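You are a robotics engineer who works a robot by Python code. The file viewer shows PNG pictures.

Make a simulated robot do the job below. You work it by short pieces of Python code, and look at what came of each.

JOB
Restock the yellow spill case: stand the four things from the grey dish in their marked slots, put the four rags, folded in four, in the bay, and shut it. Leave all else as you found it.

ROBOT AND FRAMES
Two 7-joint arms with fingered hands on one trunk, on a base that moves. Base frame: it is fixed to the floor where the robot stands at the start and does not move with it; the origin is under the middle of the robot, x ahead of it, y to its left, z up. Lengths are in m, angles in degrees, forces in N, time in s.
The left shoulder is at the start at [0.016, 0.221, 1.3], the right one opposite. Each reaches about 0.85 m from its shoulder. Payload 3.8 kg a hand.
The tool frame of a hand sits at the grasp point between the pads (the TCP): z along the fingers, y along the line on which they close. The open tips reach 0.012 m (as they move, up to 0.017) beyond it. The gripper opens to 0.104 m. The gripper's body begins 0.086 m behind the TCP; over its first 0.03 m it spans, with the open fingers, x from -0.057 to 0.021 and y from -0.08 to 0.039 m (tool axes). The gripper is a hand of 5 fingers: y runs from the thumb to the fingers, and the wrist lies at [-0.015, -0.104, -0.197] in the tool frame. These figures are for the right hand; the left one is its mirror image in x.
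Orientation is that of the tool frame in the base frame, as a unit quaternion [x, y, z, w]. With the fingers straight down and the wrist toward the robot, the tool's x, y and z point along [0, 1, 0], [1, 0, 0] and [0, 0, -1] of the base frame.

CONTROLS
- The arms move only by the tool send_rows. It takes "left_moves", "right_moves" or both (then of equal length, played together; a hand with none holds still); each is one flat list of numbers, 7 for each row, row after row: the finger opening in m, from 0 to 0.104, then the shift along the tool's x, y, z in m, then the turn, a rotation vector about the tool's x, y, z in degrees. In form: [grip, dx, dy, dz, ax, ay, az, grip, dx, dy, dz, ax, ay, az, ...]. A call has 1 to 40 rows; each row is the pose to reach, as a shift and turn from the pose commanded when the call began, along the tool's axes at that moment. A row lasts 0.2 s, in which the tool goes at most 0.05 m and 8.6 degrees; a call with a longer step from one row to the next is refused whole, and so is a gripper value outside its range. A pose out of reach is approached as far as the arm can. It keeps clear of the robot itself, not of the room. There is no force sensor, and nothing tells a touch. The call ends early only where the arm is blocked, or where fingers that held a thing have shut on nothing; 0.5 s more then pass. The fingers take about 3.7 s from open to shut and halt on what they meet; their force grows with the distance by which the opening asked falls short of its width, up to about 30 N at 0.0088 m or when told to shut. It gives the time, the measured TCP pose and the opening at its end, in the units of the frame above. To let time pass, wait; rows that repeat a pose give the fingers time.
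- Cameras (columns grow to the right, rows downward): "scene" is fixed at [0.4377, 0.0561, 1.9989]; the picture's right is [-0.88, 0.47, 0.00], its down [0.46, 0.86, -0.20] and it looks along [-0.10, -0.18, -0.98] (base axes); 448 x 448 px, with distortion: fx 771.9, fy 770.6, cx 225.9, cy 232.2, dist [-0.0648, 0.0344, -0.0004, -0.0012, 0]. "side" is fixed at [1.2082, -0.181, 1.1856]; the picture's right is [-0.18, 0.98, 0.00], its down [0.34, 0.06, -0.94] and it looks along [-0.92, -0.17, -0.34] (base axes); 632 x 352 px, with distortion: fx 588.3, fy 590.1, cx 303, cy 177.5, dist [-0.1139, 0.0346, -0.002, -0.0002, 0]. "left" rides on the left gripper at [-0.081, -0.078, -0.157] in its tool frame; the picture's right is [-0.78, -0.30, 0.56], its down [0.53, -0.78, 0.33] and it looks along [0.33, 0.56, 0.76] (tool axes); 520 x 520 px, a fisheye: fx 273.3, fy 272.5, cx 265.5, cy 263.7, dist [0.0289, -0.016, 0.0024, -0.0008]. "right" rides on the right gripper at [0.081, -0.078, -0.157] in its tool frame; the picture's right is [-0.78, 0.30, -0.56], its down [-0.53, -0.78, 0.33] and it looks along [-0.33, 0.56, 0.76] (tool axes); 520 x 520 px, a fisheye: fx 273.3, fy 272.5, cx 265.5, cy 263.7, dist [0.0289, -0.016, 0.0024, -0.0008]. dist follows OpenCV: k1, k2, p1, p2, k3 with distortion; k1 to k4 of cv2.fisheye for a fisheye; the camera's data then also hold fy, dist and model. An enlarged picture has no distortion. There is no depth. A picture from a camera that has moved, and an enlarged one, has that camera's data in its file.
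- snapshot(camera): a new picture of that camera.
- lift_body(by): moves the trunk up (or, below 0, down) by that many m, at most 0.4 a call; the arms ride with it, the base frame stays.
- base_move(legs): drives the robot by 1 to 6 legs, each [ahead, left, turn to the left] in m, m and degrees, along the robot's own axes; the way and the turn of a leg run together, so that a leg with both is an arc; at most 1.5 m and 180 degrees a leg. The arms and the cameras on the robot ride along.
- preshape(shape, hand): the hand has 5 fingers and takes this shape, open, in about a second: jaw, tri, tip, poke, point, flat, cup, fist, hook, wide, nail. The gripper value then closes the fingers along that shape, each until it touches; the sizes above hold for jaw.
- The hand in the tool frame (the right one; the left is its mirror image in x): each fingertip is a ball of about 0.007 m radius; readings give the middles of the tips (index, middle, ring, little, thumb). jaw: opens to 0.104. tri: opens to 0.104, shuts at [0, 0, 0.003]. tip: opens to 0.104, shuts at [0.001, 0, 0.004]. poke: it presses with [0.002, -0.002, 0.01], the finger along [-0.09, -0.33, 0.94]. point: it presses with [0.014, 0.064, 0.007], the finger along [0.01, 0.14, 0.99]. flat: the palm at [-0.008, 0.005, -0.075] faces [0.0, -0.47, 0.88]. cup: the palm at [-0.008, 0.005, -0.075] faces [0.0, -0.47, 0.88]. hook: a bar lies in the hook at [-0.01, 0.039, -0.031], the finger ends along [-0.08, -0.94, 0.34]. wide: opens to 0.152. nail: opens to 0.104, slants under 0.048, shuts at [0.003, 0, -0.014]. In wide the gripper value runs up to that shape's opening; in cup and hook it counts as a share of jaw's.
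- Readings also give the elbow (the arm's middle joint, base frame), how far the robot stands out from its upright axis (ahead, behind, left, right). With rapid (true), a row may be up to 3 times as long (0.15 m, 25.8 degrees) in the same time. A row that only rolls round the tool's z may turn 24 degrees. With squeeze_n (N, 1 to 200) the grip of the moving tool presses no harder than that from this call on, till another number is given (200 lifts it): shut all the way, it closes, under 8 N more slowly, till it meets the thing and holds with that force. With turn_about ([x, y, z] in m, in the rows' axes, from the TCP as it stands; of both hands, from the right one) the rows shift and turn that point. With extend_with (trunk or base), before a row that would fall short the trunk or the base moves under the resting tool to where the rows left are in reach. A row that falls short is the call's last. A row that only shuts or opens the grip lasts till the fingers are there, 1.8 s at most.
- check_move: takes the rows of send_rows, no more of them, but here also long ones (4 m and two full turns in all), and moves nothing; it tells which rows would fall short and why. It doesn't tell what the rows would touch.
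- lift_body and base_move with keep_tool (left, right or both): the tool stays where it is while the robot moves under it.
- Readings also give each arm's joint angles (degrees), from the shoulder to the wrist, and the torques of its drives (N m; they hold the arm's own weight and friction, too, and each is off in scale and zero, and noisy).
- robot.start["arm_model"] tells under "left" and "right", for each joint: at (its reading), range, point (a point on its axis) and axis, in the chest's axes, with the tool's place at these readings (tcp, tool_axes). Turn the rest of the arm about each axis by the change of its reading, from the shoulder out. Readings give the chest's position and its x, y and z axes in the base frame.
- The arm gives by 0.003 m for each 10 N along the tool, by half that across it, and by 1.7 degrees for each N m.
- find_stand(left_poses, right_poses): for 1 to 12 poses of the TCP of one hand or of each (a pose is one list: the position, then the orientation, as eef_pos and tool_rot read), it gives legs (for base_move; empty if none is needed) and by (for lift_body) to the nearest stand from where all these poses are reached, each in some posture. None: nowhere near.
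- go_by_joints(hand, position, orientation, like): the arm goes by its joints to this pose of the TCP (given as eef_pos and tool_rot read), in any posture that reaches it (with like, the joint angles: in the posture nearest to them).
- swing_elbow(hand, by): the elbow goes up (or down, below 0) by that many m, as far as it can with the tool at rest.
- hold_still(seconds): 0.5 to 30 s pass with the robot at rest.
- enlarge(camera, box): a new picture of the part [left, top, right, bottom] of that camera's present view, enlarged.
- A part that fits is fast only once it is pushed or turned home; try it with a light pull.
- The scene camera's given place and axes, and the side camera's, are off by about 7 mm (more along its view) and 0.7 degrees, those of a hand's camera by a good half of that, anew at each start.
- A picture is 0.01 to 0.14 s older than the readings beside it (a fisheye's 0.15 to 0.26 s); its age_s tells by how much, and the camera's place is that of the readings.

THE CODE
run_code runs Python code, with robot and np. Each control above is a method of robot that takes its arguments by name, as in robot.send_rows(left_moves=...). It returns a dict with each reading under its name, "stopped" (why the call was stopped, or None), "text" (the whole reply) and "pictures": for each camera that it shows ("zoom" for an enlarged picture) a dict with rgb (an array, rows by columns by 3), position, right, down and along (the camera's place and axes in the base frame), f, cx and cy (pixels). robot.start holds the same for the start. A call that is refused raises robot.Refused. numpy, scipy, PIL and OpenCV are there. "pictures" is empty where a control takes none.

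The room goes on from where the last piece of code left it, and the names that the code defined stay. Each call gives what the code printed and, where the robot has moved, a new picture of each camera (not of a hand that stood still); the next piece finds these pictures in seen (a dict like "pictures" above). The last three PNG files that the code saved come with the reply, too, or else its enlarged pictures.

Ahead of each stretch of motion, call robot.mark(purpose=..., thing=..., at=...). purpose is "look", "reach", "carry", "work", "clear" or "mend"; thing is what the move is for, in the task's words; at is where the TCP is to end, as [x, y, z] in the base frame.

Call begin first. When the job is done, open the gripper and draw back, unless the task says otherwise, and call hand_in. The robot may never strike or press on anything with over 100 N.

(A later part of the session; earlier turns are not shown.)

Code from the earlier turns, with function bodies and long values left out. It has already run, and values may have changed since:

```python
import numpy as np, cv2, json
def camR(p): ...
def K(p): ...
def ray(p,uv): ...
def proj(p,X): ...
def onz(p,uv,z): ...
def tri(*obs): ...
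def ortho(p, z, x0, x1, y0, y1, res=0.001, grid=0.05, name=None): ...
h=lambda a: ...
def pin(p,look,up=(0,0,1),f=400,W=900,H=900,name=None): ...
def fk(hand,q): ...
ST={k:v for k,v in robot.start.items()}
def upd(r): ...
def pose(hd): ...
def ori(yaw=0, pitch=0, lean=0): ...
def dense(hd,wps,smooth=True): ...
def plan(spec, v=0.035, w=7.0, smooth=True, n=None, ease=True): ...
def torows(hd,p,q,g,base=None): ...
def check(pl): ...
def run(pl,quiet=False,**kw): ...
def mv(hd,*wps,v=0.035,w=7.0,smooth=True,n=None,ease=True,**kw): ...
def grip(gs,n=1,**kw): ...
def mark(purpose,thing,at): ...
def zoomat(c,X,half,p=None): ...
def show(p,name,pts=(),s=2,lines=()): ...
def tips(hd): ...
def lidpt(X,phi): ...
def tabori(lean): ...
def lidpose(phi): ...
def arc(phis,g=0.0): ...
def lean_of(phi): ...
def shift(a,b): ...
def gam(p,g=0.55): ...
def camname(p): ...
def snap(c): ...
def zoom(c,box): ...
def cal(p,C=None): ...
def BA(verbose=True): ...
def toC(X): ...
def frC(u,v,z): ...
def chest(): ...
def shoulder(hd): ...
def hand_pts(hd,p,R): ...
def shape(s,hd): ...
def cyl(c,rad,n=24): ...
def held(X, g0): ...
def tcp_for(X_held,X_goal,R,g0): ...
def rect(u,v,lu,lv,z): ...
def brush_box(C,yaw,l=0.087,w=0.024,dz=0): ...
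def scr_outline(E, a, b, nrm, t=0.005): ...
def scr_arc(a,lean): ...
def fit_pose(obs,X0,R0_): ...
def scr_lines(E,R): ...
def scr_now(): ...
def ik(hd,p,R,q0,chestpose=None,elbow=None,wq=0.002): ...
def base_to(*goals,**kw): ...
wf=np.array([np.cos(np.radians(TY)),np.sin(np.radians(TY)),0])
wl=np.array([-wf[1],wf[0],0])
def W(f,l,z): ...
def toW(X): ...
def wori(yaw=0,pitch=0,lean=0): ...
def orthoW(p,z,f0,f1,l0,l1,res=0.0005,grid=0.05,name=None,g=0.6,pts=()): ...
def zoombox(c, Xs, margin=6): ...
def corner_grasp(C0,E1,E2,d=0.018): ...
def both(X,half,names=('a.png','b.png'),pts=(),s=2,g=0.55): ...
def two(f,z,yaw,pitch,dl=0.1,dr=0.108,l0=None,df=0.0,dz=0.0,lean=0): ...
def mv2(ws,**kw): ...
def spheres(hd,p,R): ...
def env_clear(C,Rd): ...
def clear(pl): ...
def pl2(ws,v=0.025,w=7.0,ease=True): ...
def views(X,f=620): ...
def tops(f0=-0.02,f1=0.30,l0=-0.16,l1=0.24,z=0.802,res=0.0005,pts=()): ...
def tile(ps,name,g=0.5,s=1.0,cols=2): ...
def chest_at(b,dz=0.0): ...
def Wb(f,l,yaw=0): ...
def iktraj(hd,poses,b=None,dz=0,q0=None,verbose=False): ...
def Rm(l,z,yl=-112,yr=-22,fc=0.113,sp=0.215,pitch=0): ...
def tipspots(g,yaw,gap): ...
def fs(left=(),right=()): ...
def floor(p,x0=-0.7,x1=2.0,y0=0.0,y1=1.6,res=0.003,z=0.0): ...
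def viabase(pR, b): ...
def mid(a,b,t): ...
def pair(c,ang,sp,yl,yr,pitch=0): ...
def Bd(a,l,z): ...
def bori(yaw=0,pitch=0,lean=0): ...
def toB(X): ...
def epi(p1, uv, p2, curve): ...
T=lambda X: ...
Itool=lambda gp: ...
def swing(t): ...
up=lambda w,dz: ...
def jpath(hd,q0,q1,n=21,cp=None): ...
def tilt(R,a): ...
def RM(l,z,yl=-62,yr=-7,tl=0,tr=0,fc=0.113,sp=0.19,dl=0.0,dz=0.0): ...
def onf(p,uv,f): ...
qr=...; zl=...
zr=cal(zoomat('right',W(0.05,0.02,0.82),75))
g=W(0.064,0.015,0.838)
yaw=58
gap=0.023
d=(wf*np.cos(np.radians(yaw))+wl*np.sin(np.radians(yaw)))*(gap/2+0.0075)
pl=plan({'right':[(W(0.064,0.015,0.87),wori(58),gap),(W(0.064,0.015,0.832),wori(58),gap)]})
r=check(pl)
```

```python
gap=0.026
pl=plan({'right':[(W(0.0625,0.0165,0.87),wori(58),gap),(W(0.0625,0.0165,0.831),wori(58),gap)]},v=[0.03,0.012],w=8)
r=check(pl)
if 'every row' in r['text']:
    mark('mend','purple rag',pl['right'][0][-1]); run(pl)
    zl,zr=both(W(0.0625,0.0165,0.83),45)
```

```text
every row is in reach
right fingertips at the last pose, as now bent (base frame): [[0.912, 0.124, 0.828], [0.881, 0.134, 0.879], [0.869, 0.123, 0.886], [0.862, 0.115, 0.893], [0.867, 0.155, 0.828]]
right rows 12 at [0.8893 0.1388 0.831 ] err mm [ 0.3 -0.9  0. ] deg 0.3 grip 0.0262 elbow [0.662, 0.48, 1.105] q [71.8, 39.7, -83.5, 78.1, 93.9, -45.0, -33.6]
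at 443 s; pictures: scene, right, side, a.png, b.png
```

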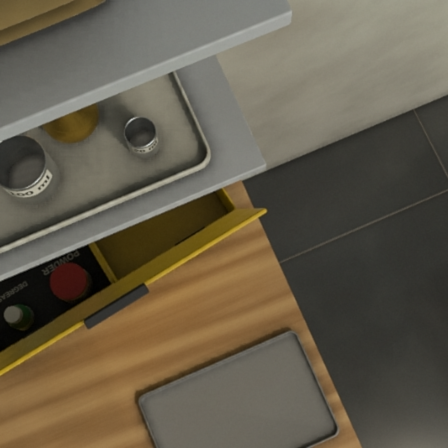

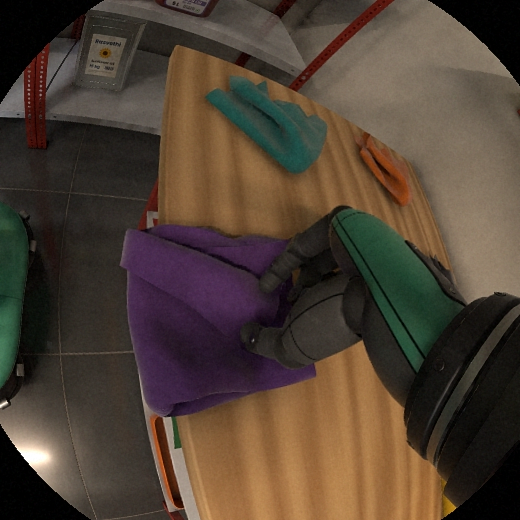

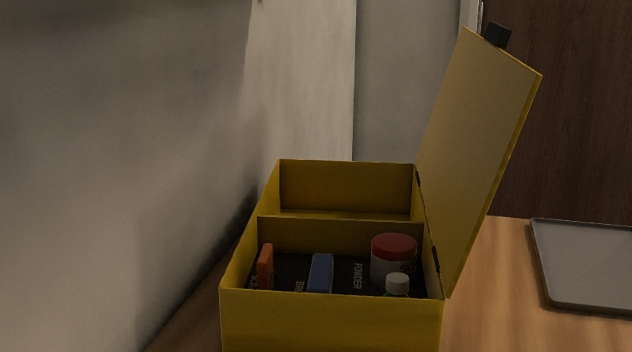

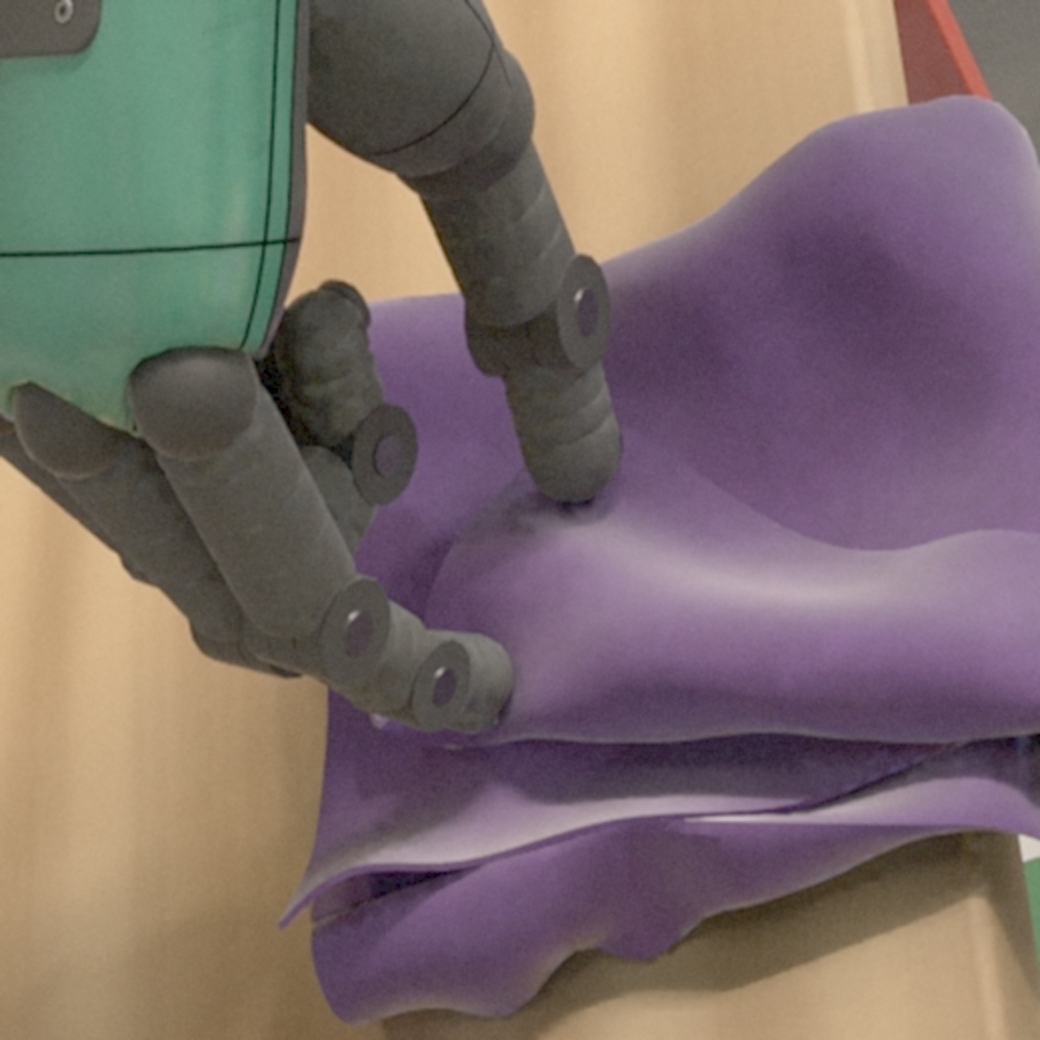

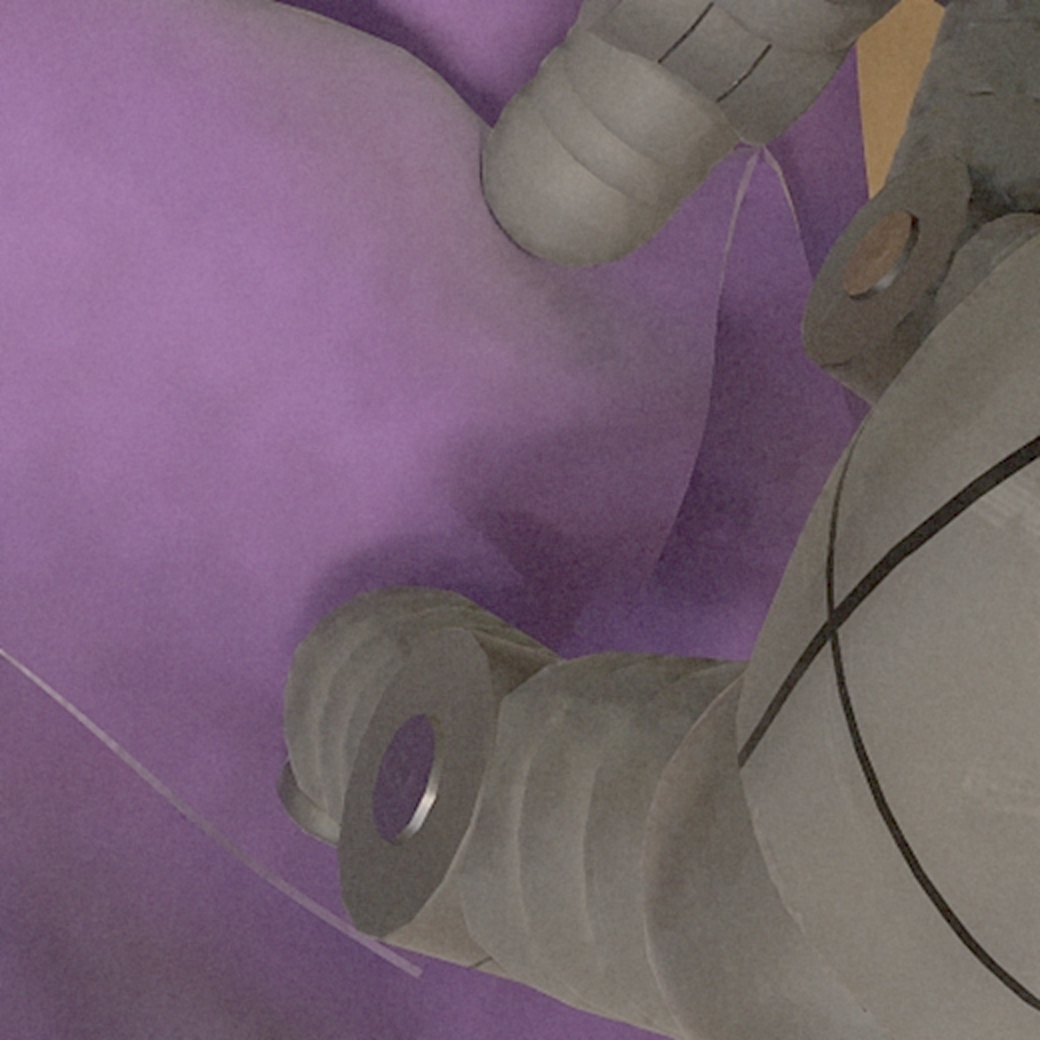

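```python
mv('right',(W(0.0625,0.0165,0.826),wori(58),gap),n=1)
grip({'right':0.0},squeeze_n=5)
mark('mend','purple rag',W(0.072,0.036,0.858))
mv('right',(W(0.065,0.021,0.845),wori(58),0.0),(W(0.073,0.038,0.86),wori(58),0.0),v=0.012)
zl,zr=both(W(0.07,0.03,0.84),55)
```

```text
right rows 1 at [0.8887 0.1399 0.827 ] err mm [-0.3  0.2  1. ] deg 0.4 grip 0.0262 elbow [0.663, 0.4801, 1.1019] q [71.2, 39.3, -83.2, 77.2, 94.8, -45.4, -35.2]
{'right': 0.0}
right rows 5 at [0.9098 0.1276 0.8597] err mm [ 0.1 -0.1 -0.3] deg 0.3 grip 0.0 elbow [0.671, 0.4671, 1.117] q [75.5, 37.2, -84.2, 77.9, 93.5, -46.9, -29.8]
at 448 s; pictures: scene, right, side, a.png, b.png
```

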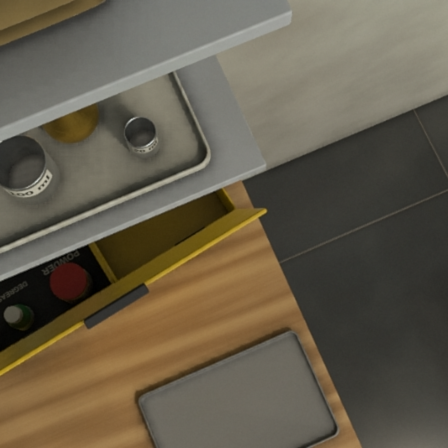

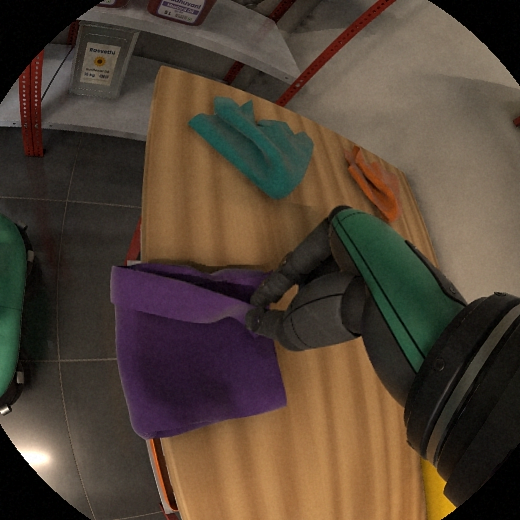

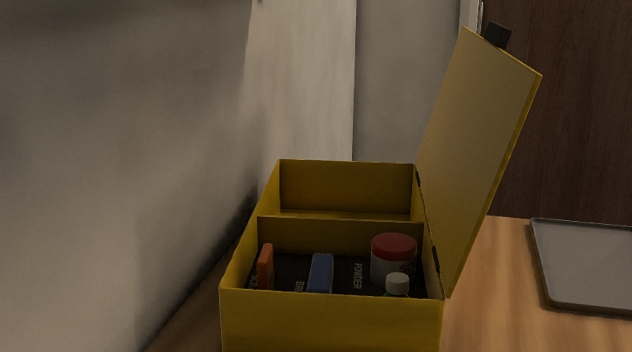

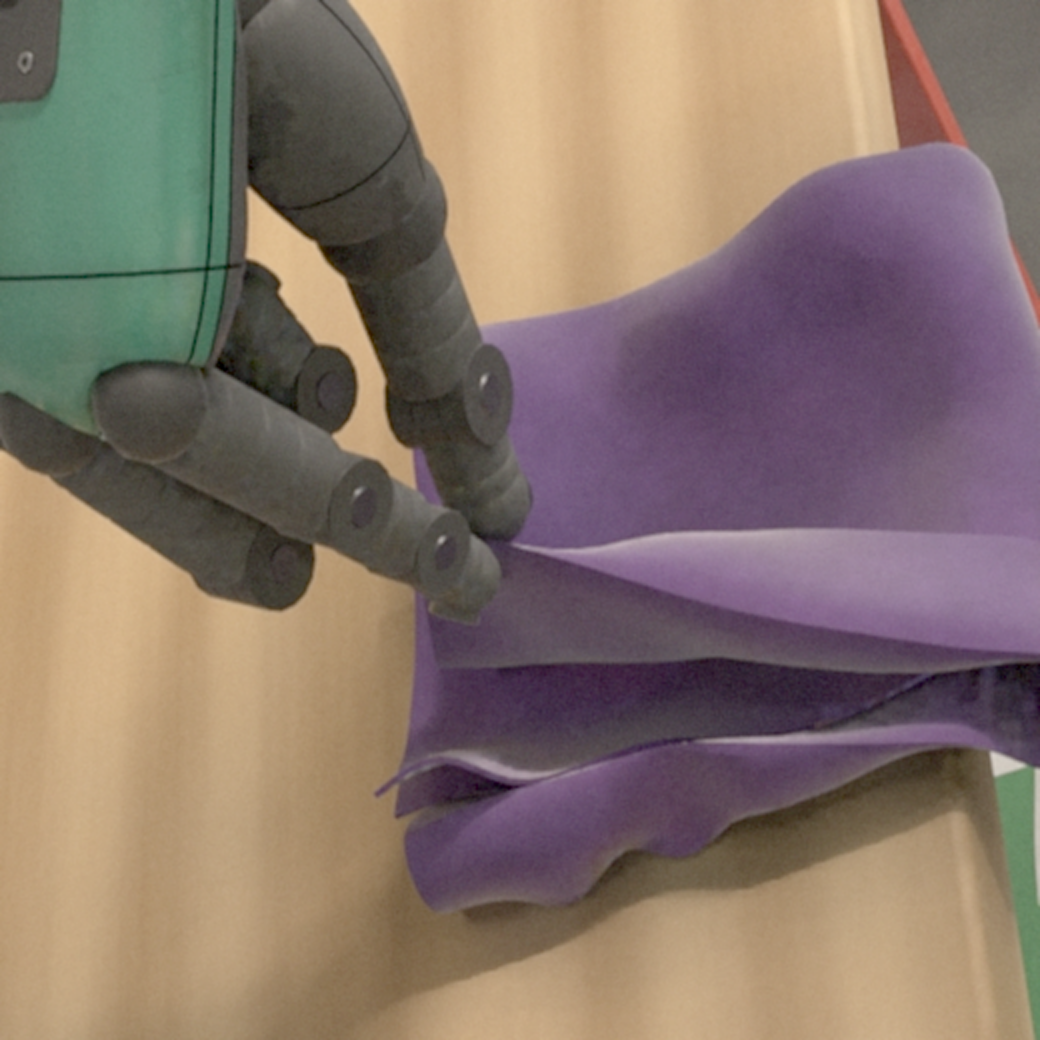

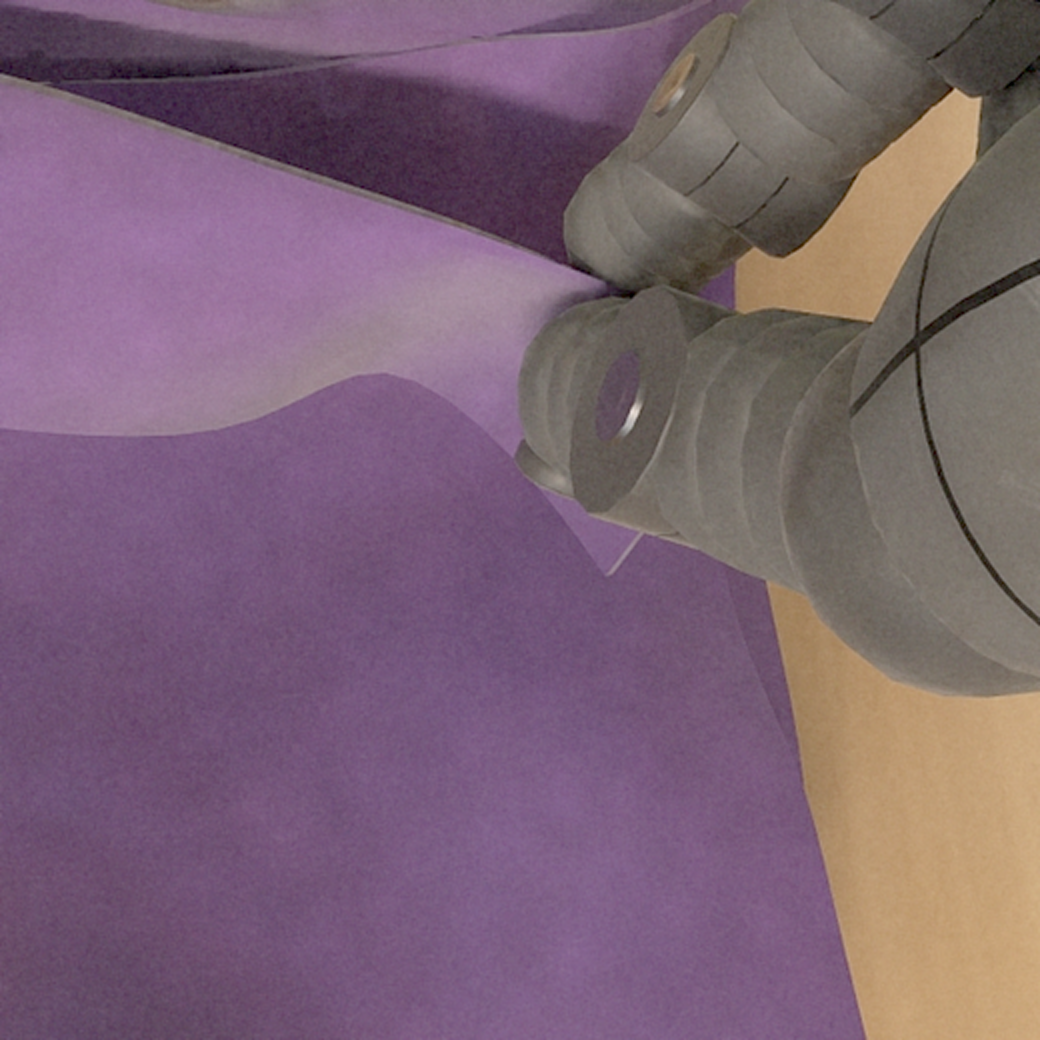

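```python
mark('mend','purple rag',W(0.082,0.075,0.846))
mv('right',(W(0.079,0.06,0.858),wori(64),0.0),(W(0.082,0.075,0.846),wori(70),0.0),v=0.012)
pl=plan({'right':[(W(0.082,0.081,0.846),wori(70),0.014),(W(0.082,0.084,0.862),wori(68),0.022),(W(0.04,0.05,0.92),wori(35,12),0.04)]},v=[0.01,0.012,0.03],w=8)
r=check(pl); clear(pl)
if 'every row' in r['text']:
    mark('clear','purple rag',pl['right'][0][-1]); run(pl)
    ql,qr=views(W(0.04,0.02,0.82),f=900); zl=cal(zoomat('left',W(0.04,0.02,0.82),60)); show(gam(zl),'c.png',s=2)
```

```text
right rows 5 at [0.9463 0.1161 0.8455] err mm [ 0.3  0.1 -0.5] deg 0.4 grip 0.0 elbow [0.714, 0.441, 1.1031] q [73.7, 27.0, -81.2, 65.2, 100.0, -53.4, -47.6]
every row is in reach
right fingertips at the last pose, as now bent (base frame): [[0.928, 0.156, 0.918], [0.909, 0.169, 0.975], [0.893, 0.163, 0.982], [0.881, 0.159, 0.987], [0.919, 0.168, 0.914]]
clear {'lid': 0.196, 'shelf': 0.295, 'wall': 0.502, 'case': 0.28, 'hands': 0.126}
right rows 9 at [0.9234 0.1605 0.9198] err mm [-0.7  0.8 -0.2] deg 0.3 grip 0.0392 elbow [0.6189, 0.521, 1.132] q [75.5, 52.0, -84.5, 107.7, 55.7, -37.6, 26.1]
at 452 s; pictures: scene, right, side, a.png, b.png, c.png
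```

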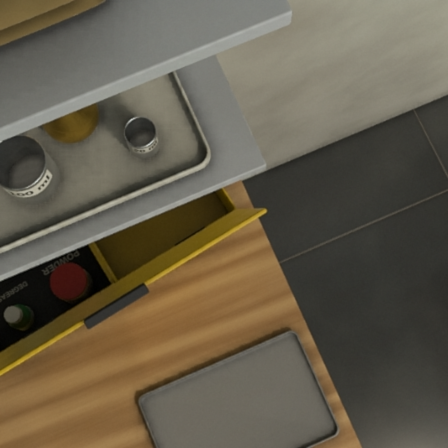

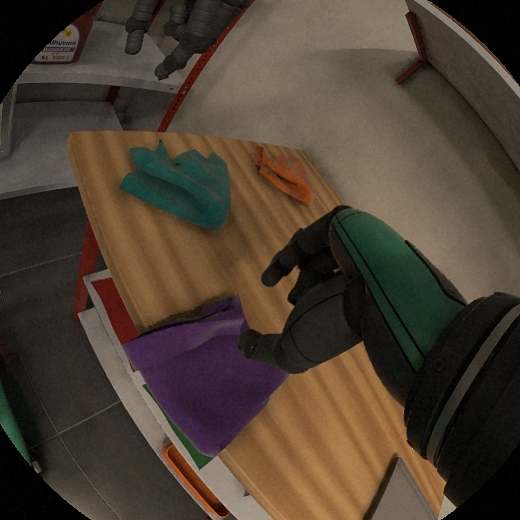

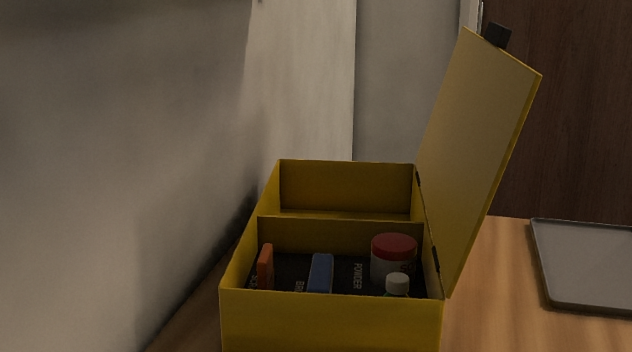

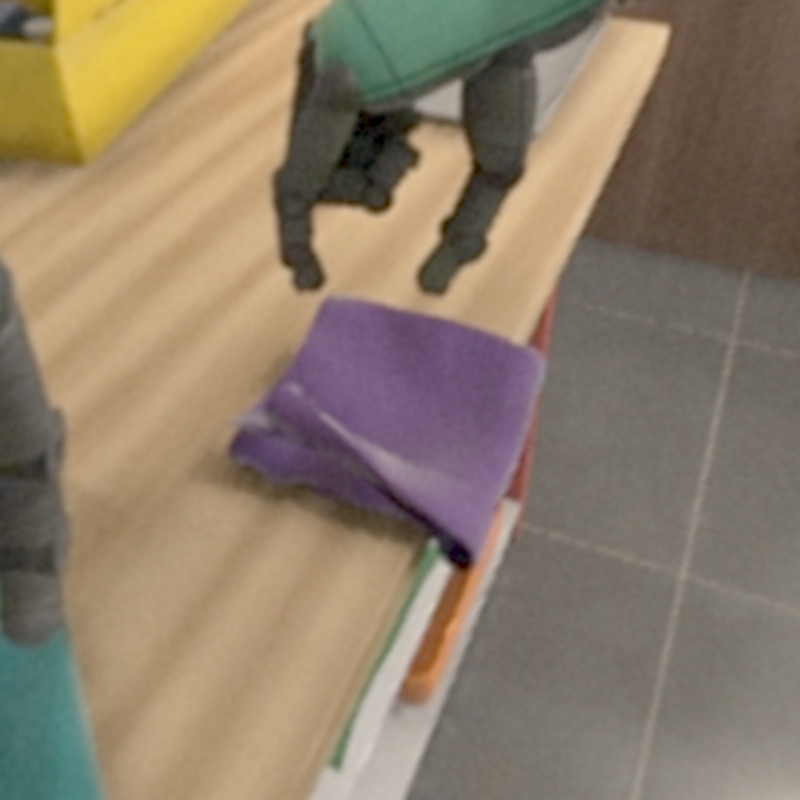

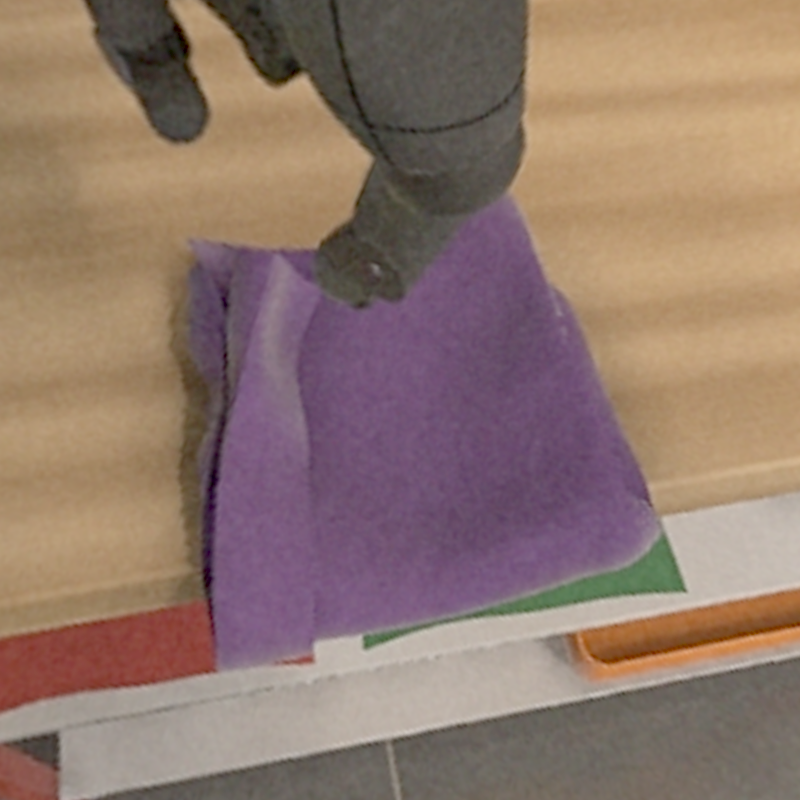

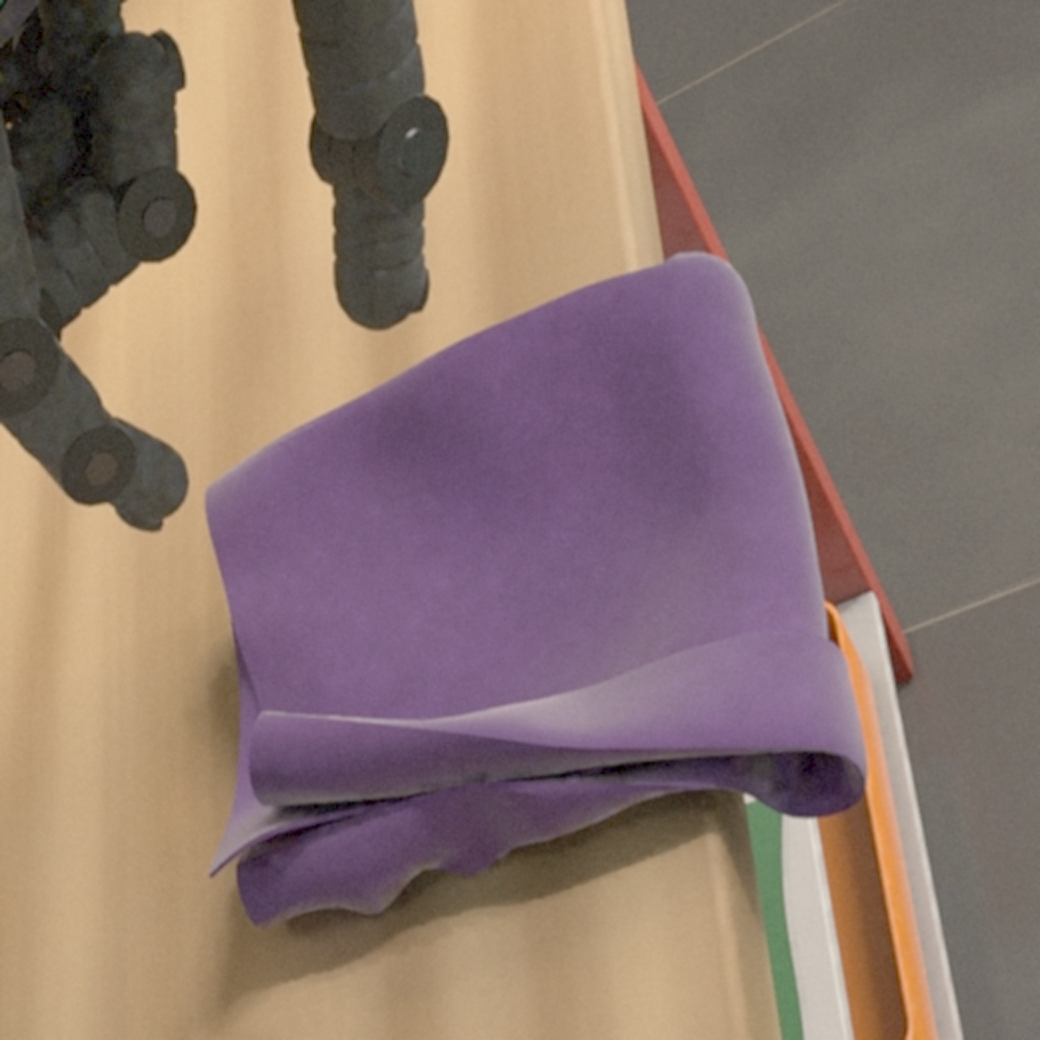

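```python
zr=cal(zoomat('right',W(0.04,0.03,0.82),75)); show(gam(zr),'a.png',s=2)
for n,a,b in [('flap corner',(262,712),(320,290)),('flap crest',(262,712),(278,255)),('inner corner',(211,876),(189,239)),('closed end',(207,492),(510,195)),('spine open',(862,775),(220,668)),('spine closed',(725,262),(662,525)),('hem at spine',(830,638),(314,655))]:
    X,res=tri((zl,h(a)),(qr,b)); print(n,toW(X),res)
```

```text
flap corner [0.0908 0.0367 0.8225] [0.0047 0.0047]
flap crest [0.0867 0.0493 0.8398] [0.0006 0.0006]
inner corner [0.1075 0.0772 0.8295] [0.0012 0.0012]
closed end [ 0.1046 -0.0309  0.8315] [0.0004 0.0004]
spine open [-0.0235  0.0857  0.7949] [0.0004 0.0004]
spine closed [-0.0152 -0.0469  0.8109] [0.003 0.003]
hem at spine [-0.0256  0.0581  0.8032] [0.0015 0.0015]
at 452 s; pictures: a.png
```

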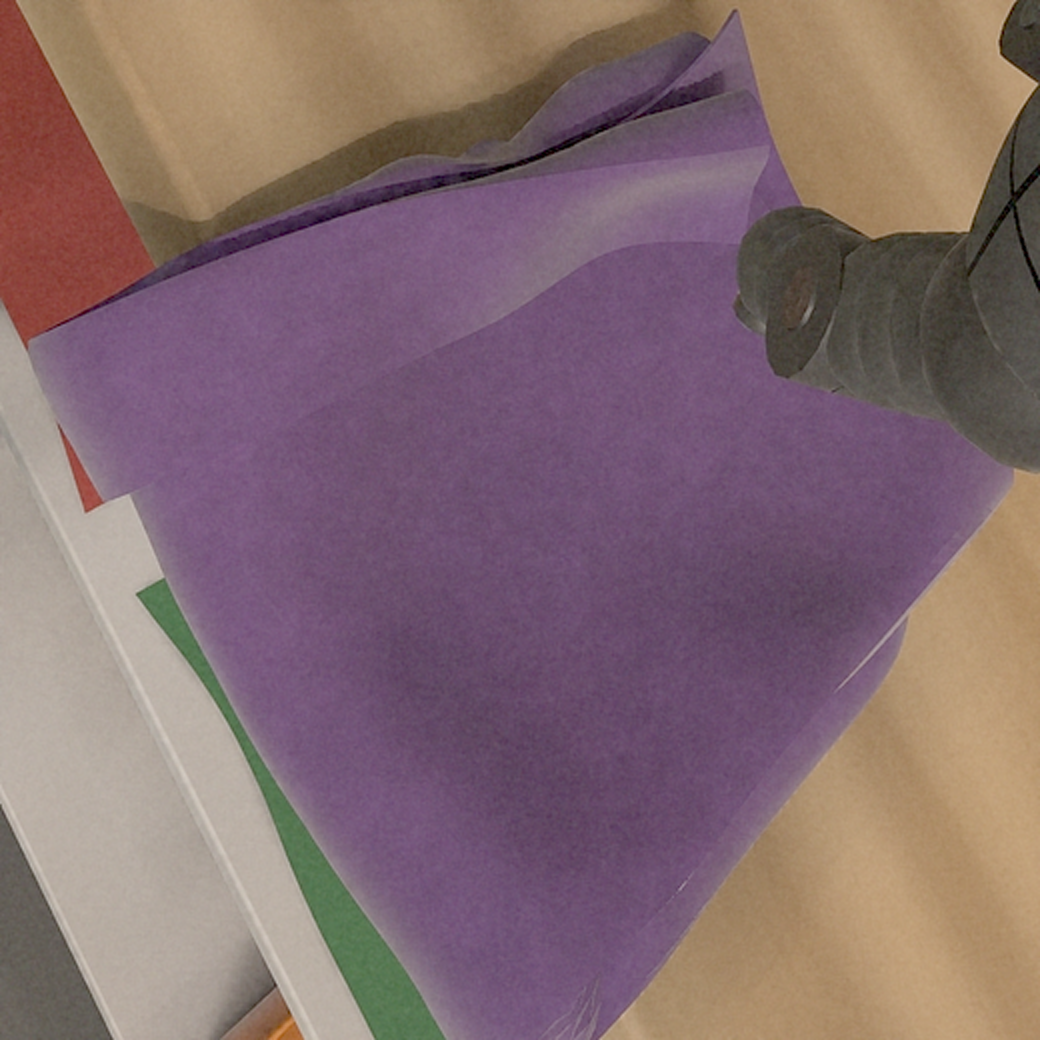

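```python
l0=0.018
pl=plan({'right':[(W(-0.015,0.03,0.895),wori(12,42),0.048),(W(-0.045,l0,0.845),wori(0,70),0.052),(W(-0.04,l0,0.806),wori(0,80),0.052),(W(-0.012,l0,0.803),wori(0,80),0.052)]},v=[0.035,0.035,0.025,0.012],w=8)
r=check(pl); clear(pl)
P,Q,G=pl['right']
for p,q,g in zip(P,Q,G): print(toW(p+q.apply([0,-(g/2+0.0075),0.004])),toW(p+q.apply([0,(g/2+0.0075),0.004])))
```

```text
every row is in reach
right fingertips at the last pose, as now bent (base frame): [[0.896, 0.205, 0.829], [0.892, 0.261, 0.808], [0.875, 0.27, 0.806], [0.865, 0.278, 0.805], [0.896, 0.215, 0.775]]
clear {'lid': 0.263, 'shelf': 0.364, 'wall': 0.566, 'case': 0.311, 'hands': 0.154}
[0.0133 0.0333 0.9086] [0.058  0.0632 0.9223]
[0.0009 0.031  0.9032] [0.0476 0.0575 0.9228]
[-0.0113  0.029   0.8953] [0.0365 0.0512 0.9215]
[-0.0221  0.0274  0.886 ] [0.0257 0.0448 0.9188]
[-0.0314  0.0261  0.8759] [0.0153 0.0385 0.9151]
[-0.0391  0.0244  0.865 ] [0.0044 0.0327 0.9106]
[-0.0466  0.0216  0.8516] [-0.0082  0.0271  0.9033]
[-0.0523  0.0192  0.8358] [-0.0201  0.0221  0.8929]
[-0.0536  0.018   0.818 ] [-0.0284  0.0186  0.8797]
[-0.0489  0.0179  0.7922] [-0.0309  0.0179  0.8568]
[-0.0413  0.018   0.772 ] [-0.0297  0.018   0.838 ]
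[-0.0323  0.018   0.7701] [-0.0207  0.018   0.8361]
[-0.0194  0.018   0.7694] [-0.0078  0.018   0.8354]
[-0.0139  0.018   0.7693] [-0.0022  0.018   0.8353]
at 452 s; pictures: scene, side
```

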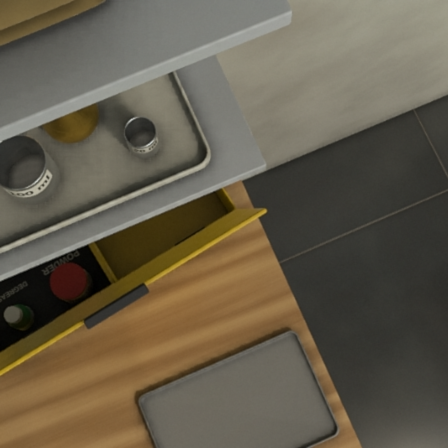

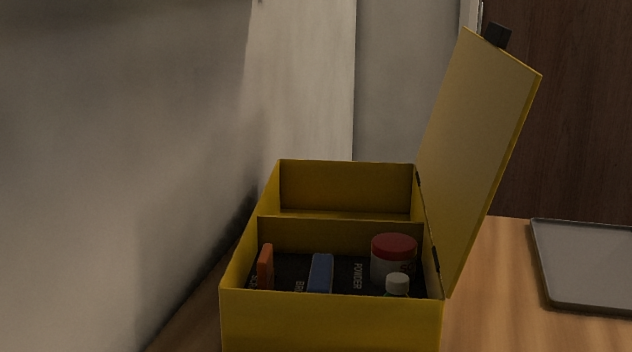

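```python
mark('reach','purple rag',pl['right'][0][-1]); run(pl)
zl,zr=both(W(-0.015,l0,0.805),40)
```

```text
right rows 14 at [0.8959 0.2136 0.803 ] err mm [-0.1 -0.3 -0. ] deg 0.4 grip 0.051 elbow [0.7251, 0.6141, 0.9452] q [21.3, 30.2, -72.5, 75.2, -105.4, -78.0, 140.4]
at 455 s; pictures: scene, right, side, a.png, b.png
```

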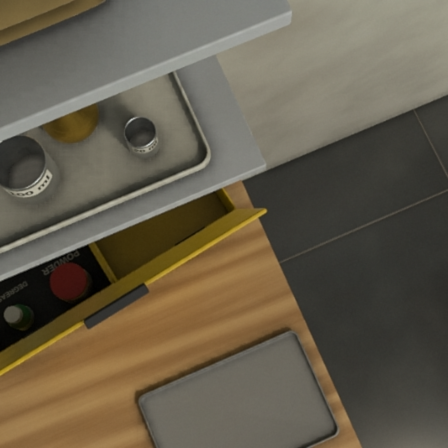

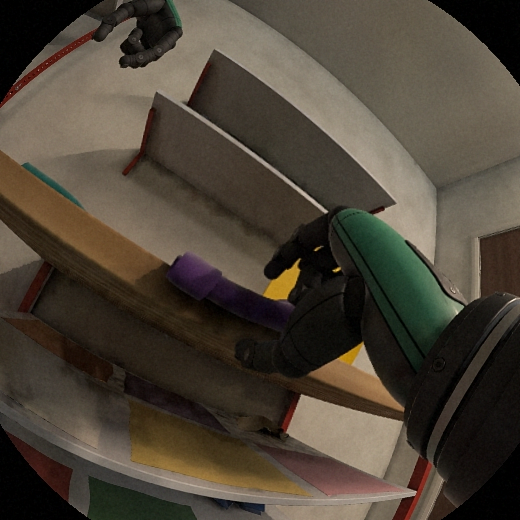

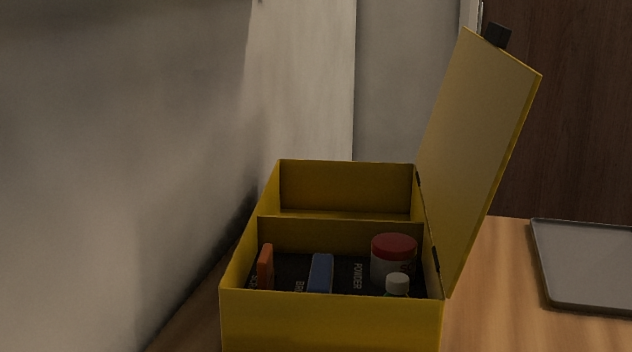

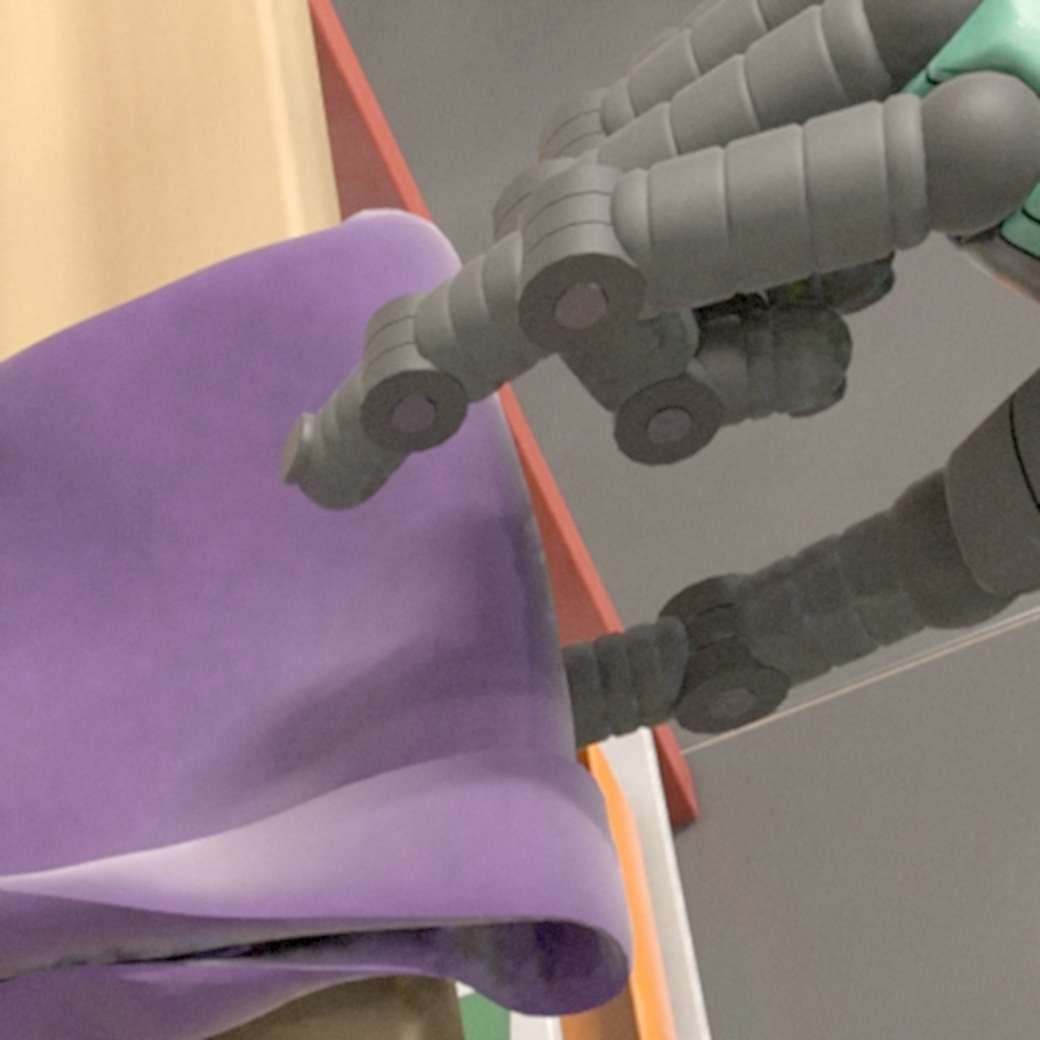

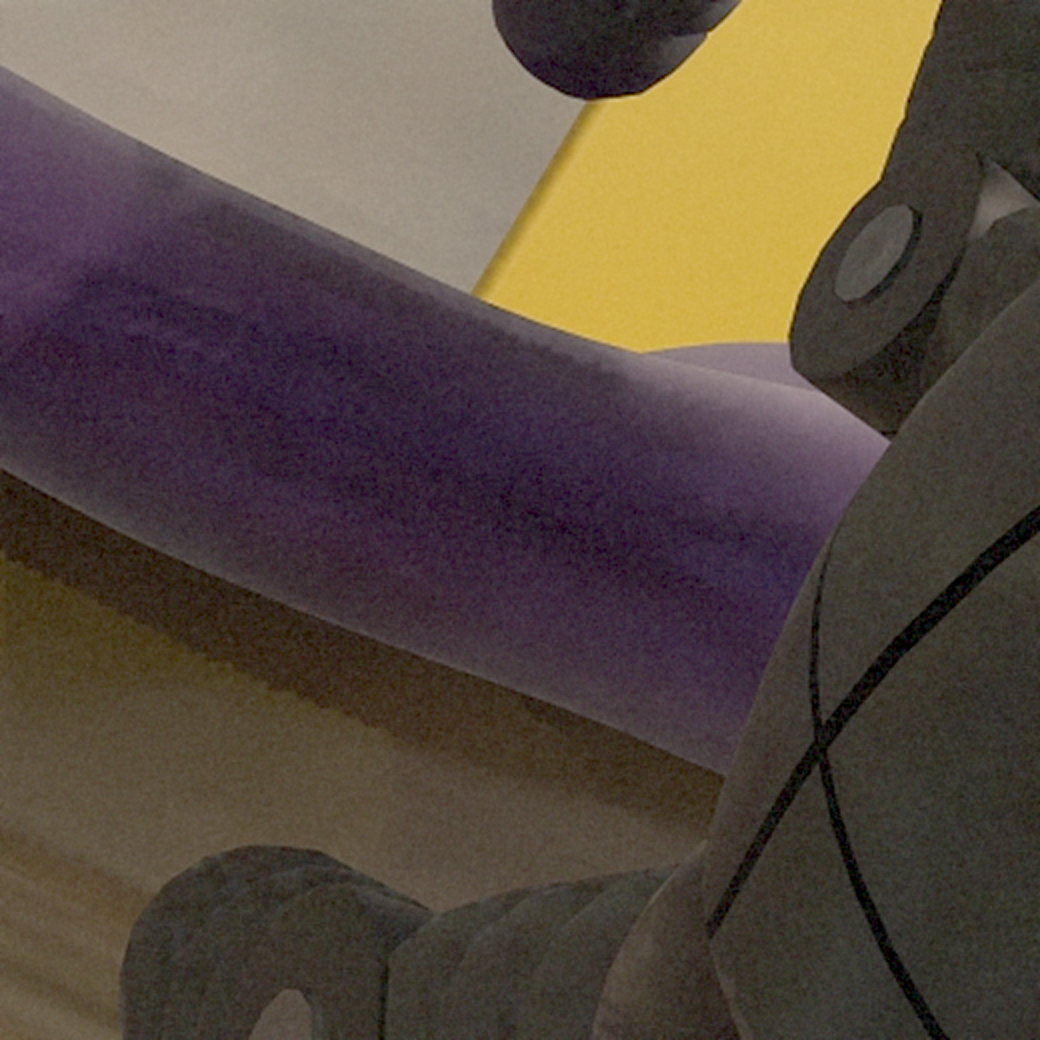

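```python
pl=plan({'right':[(W(-0.0075,l0,0.806),wori(0,80),0.046),(W(-0.0085,l0,0.812),wori(0,80),0.034),(W(-0.009,l0,0.819),wori(0,80),0.024),(W(-0.005,l0,0.823),wori(0,80),0.022)]},v=0.006)
r=check(pl)
if 'every row' in r['text']:
    mark('reach','purple rag',pl['right'][0][-1]); run(pl); grip({'right':0.0},squeeze_n=10)
    zl,zr=both(W(-0.01,l0,0.82),40)
```

```text
every row is in reach
right fingertips at the last pose, as now bent (base frame): [[0.895, 0.197, 0.855], [0.891, 0.254, 0.828], [0.875, 0.264, 0.826], [0.865, 0.272, 0.825], [0.896, 0.209, 0.791]]
right rows 6 at [0.8965 0.2074 0.8233] err mm [1.  0.5 0.3] deg 0.3 grip 0.0254 elbow [0.7169, 0.6141, 0.95] q [21.8, 32.0, -71.6, 79.6, -104.5, -76.3, 137.8]
{'right': 0.0}
at 459 s; pictures: scene, right, side, a.png, b.png
```

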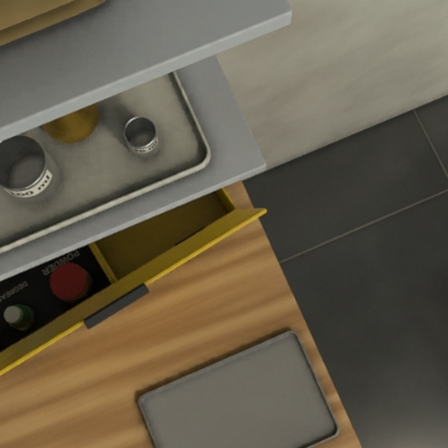

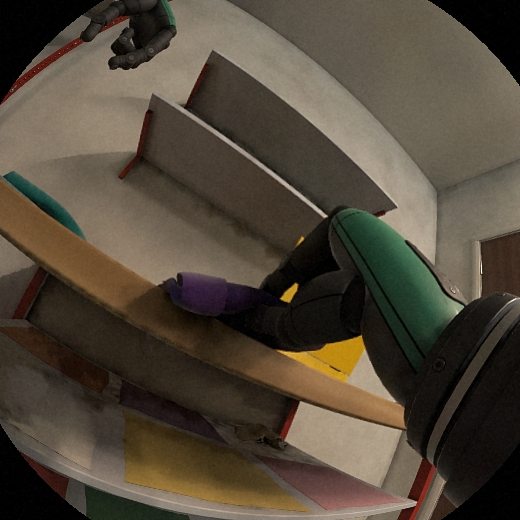

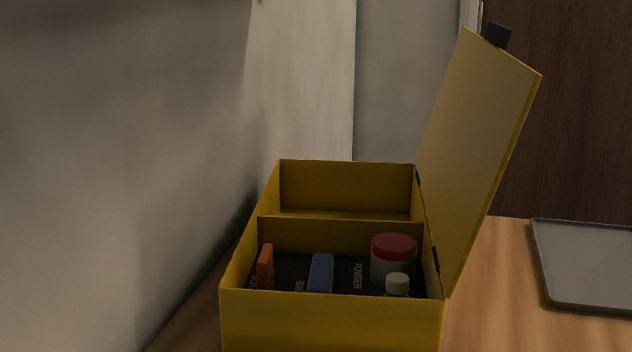

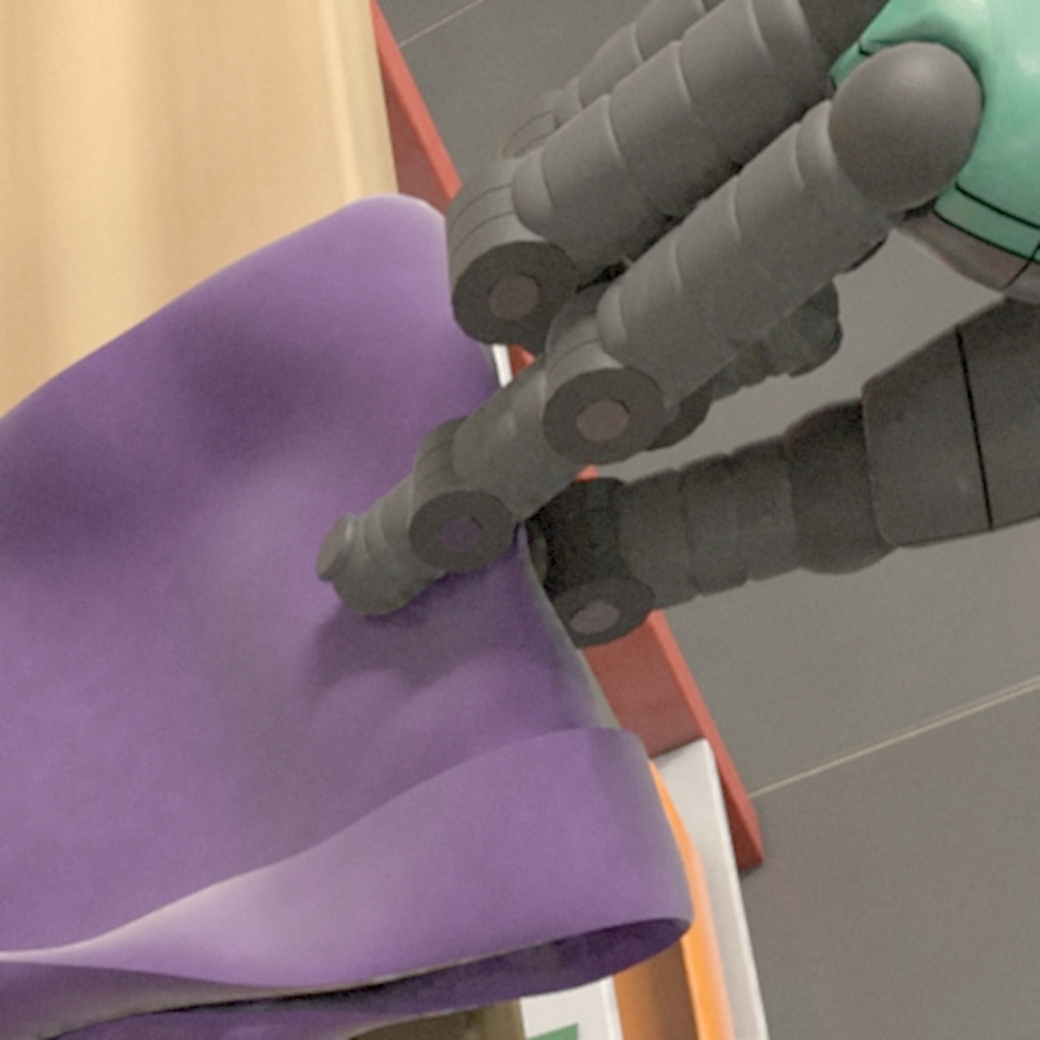

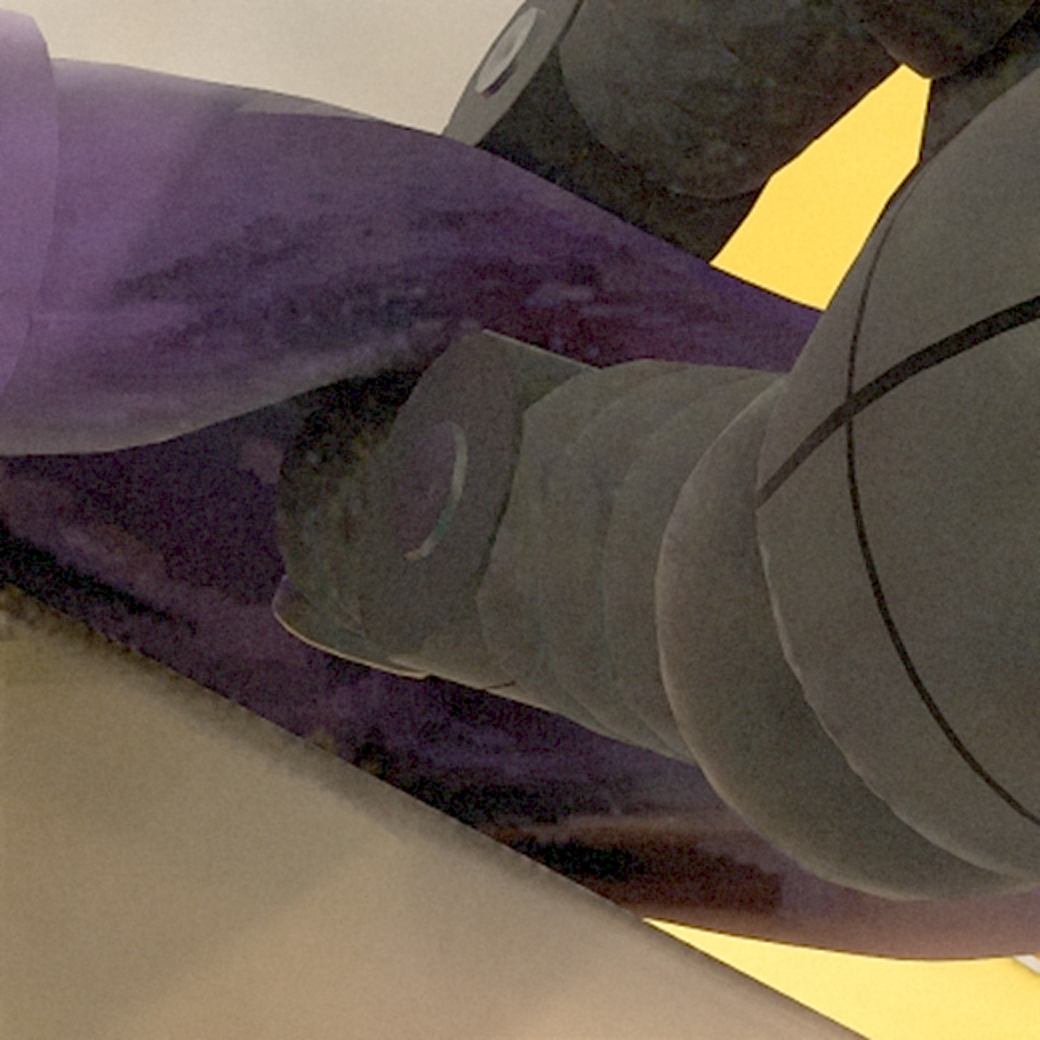

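```python
print(ST['stands out'],ST['chest position'],toB(pose('right')[0]),toB(pose('left')[0]))
```

```text
[0.56, 0.37, 0.48, 0.43] [1.0839, 0.6806, 1.2023] [ 0.4921 -0.1121  0.8231] [0.4958 0.15   0.9697]
at 459 s; pictures: none, as the robot has not moved
```

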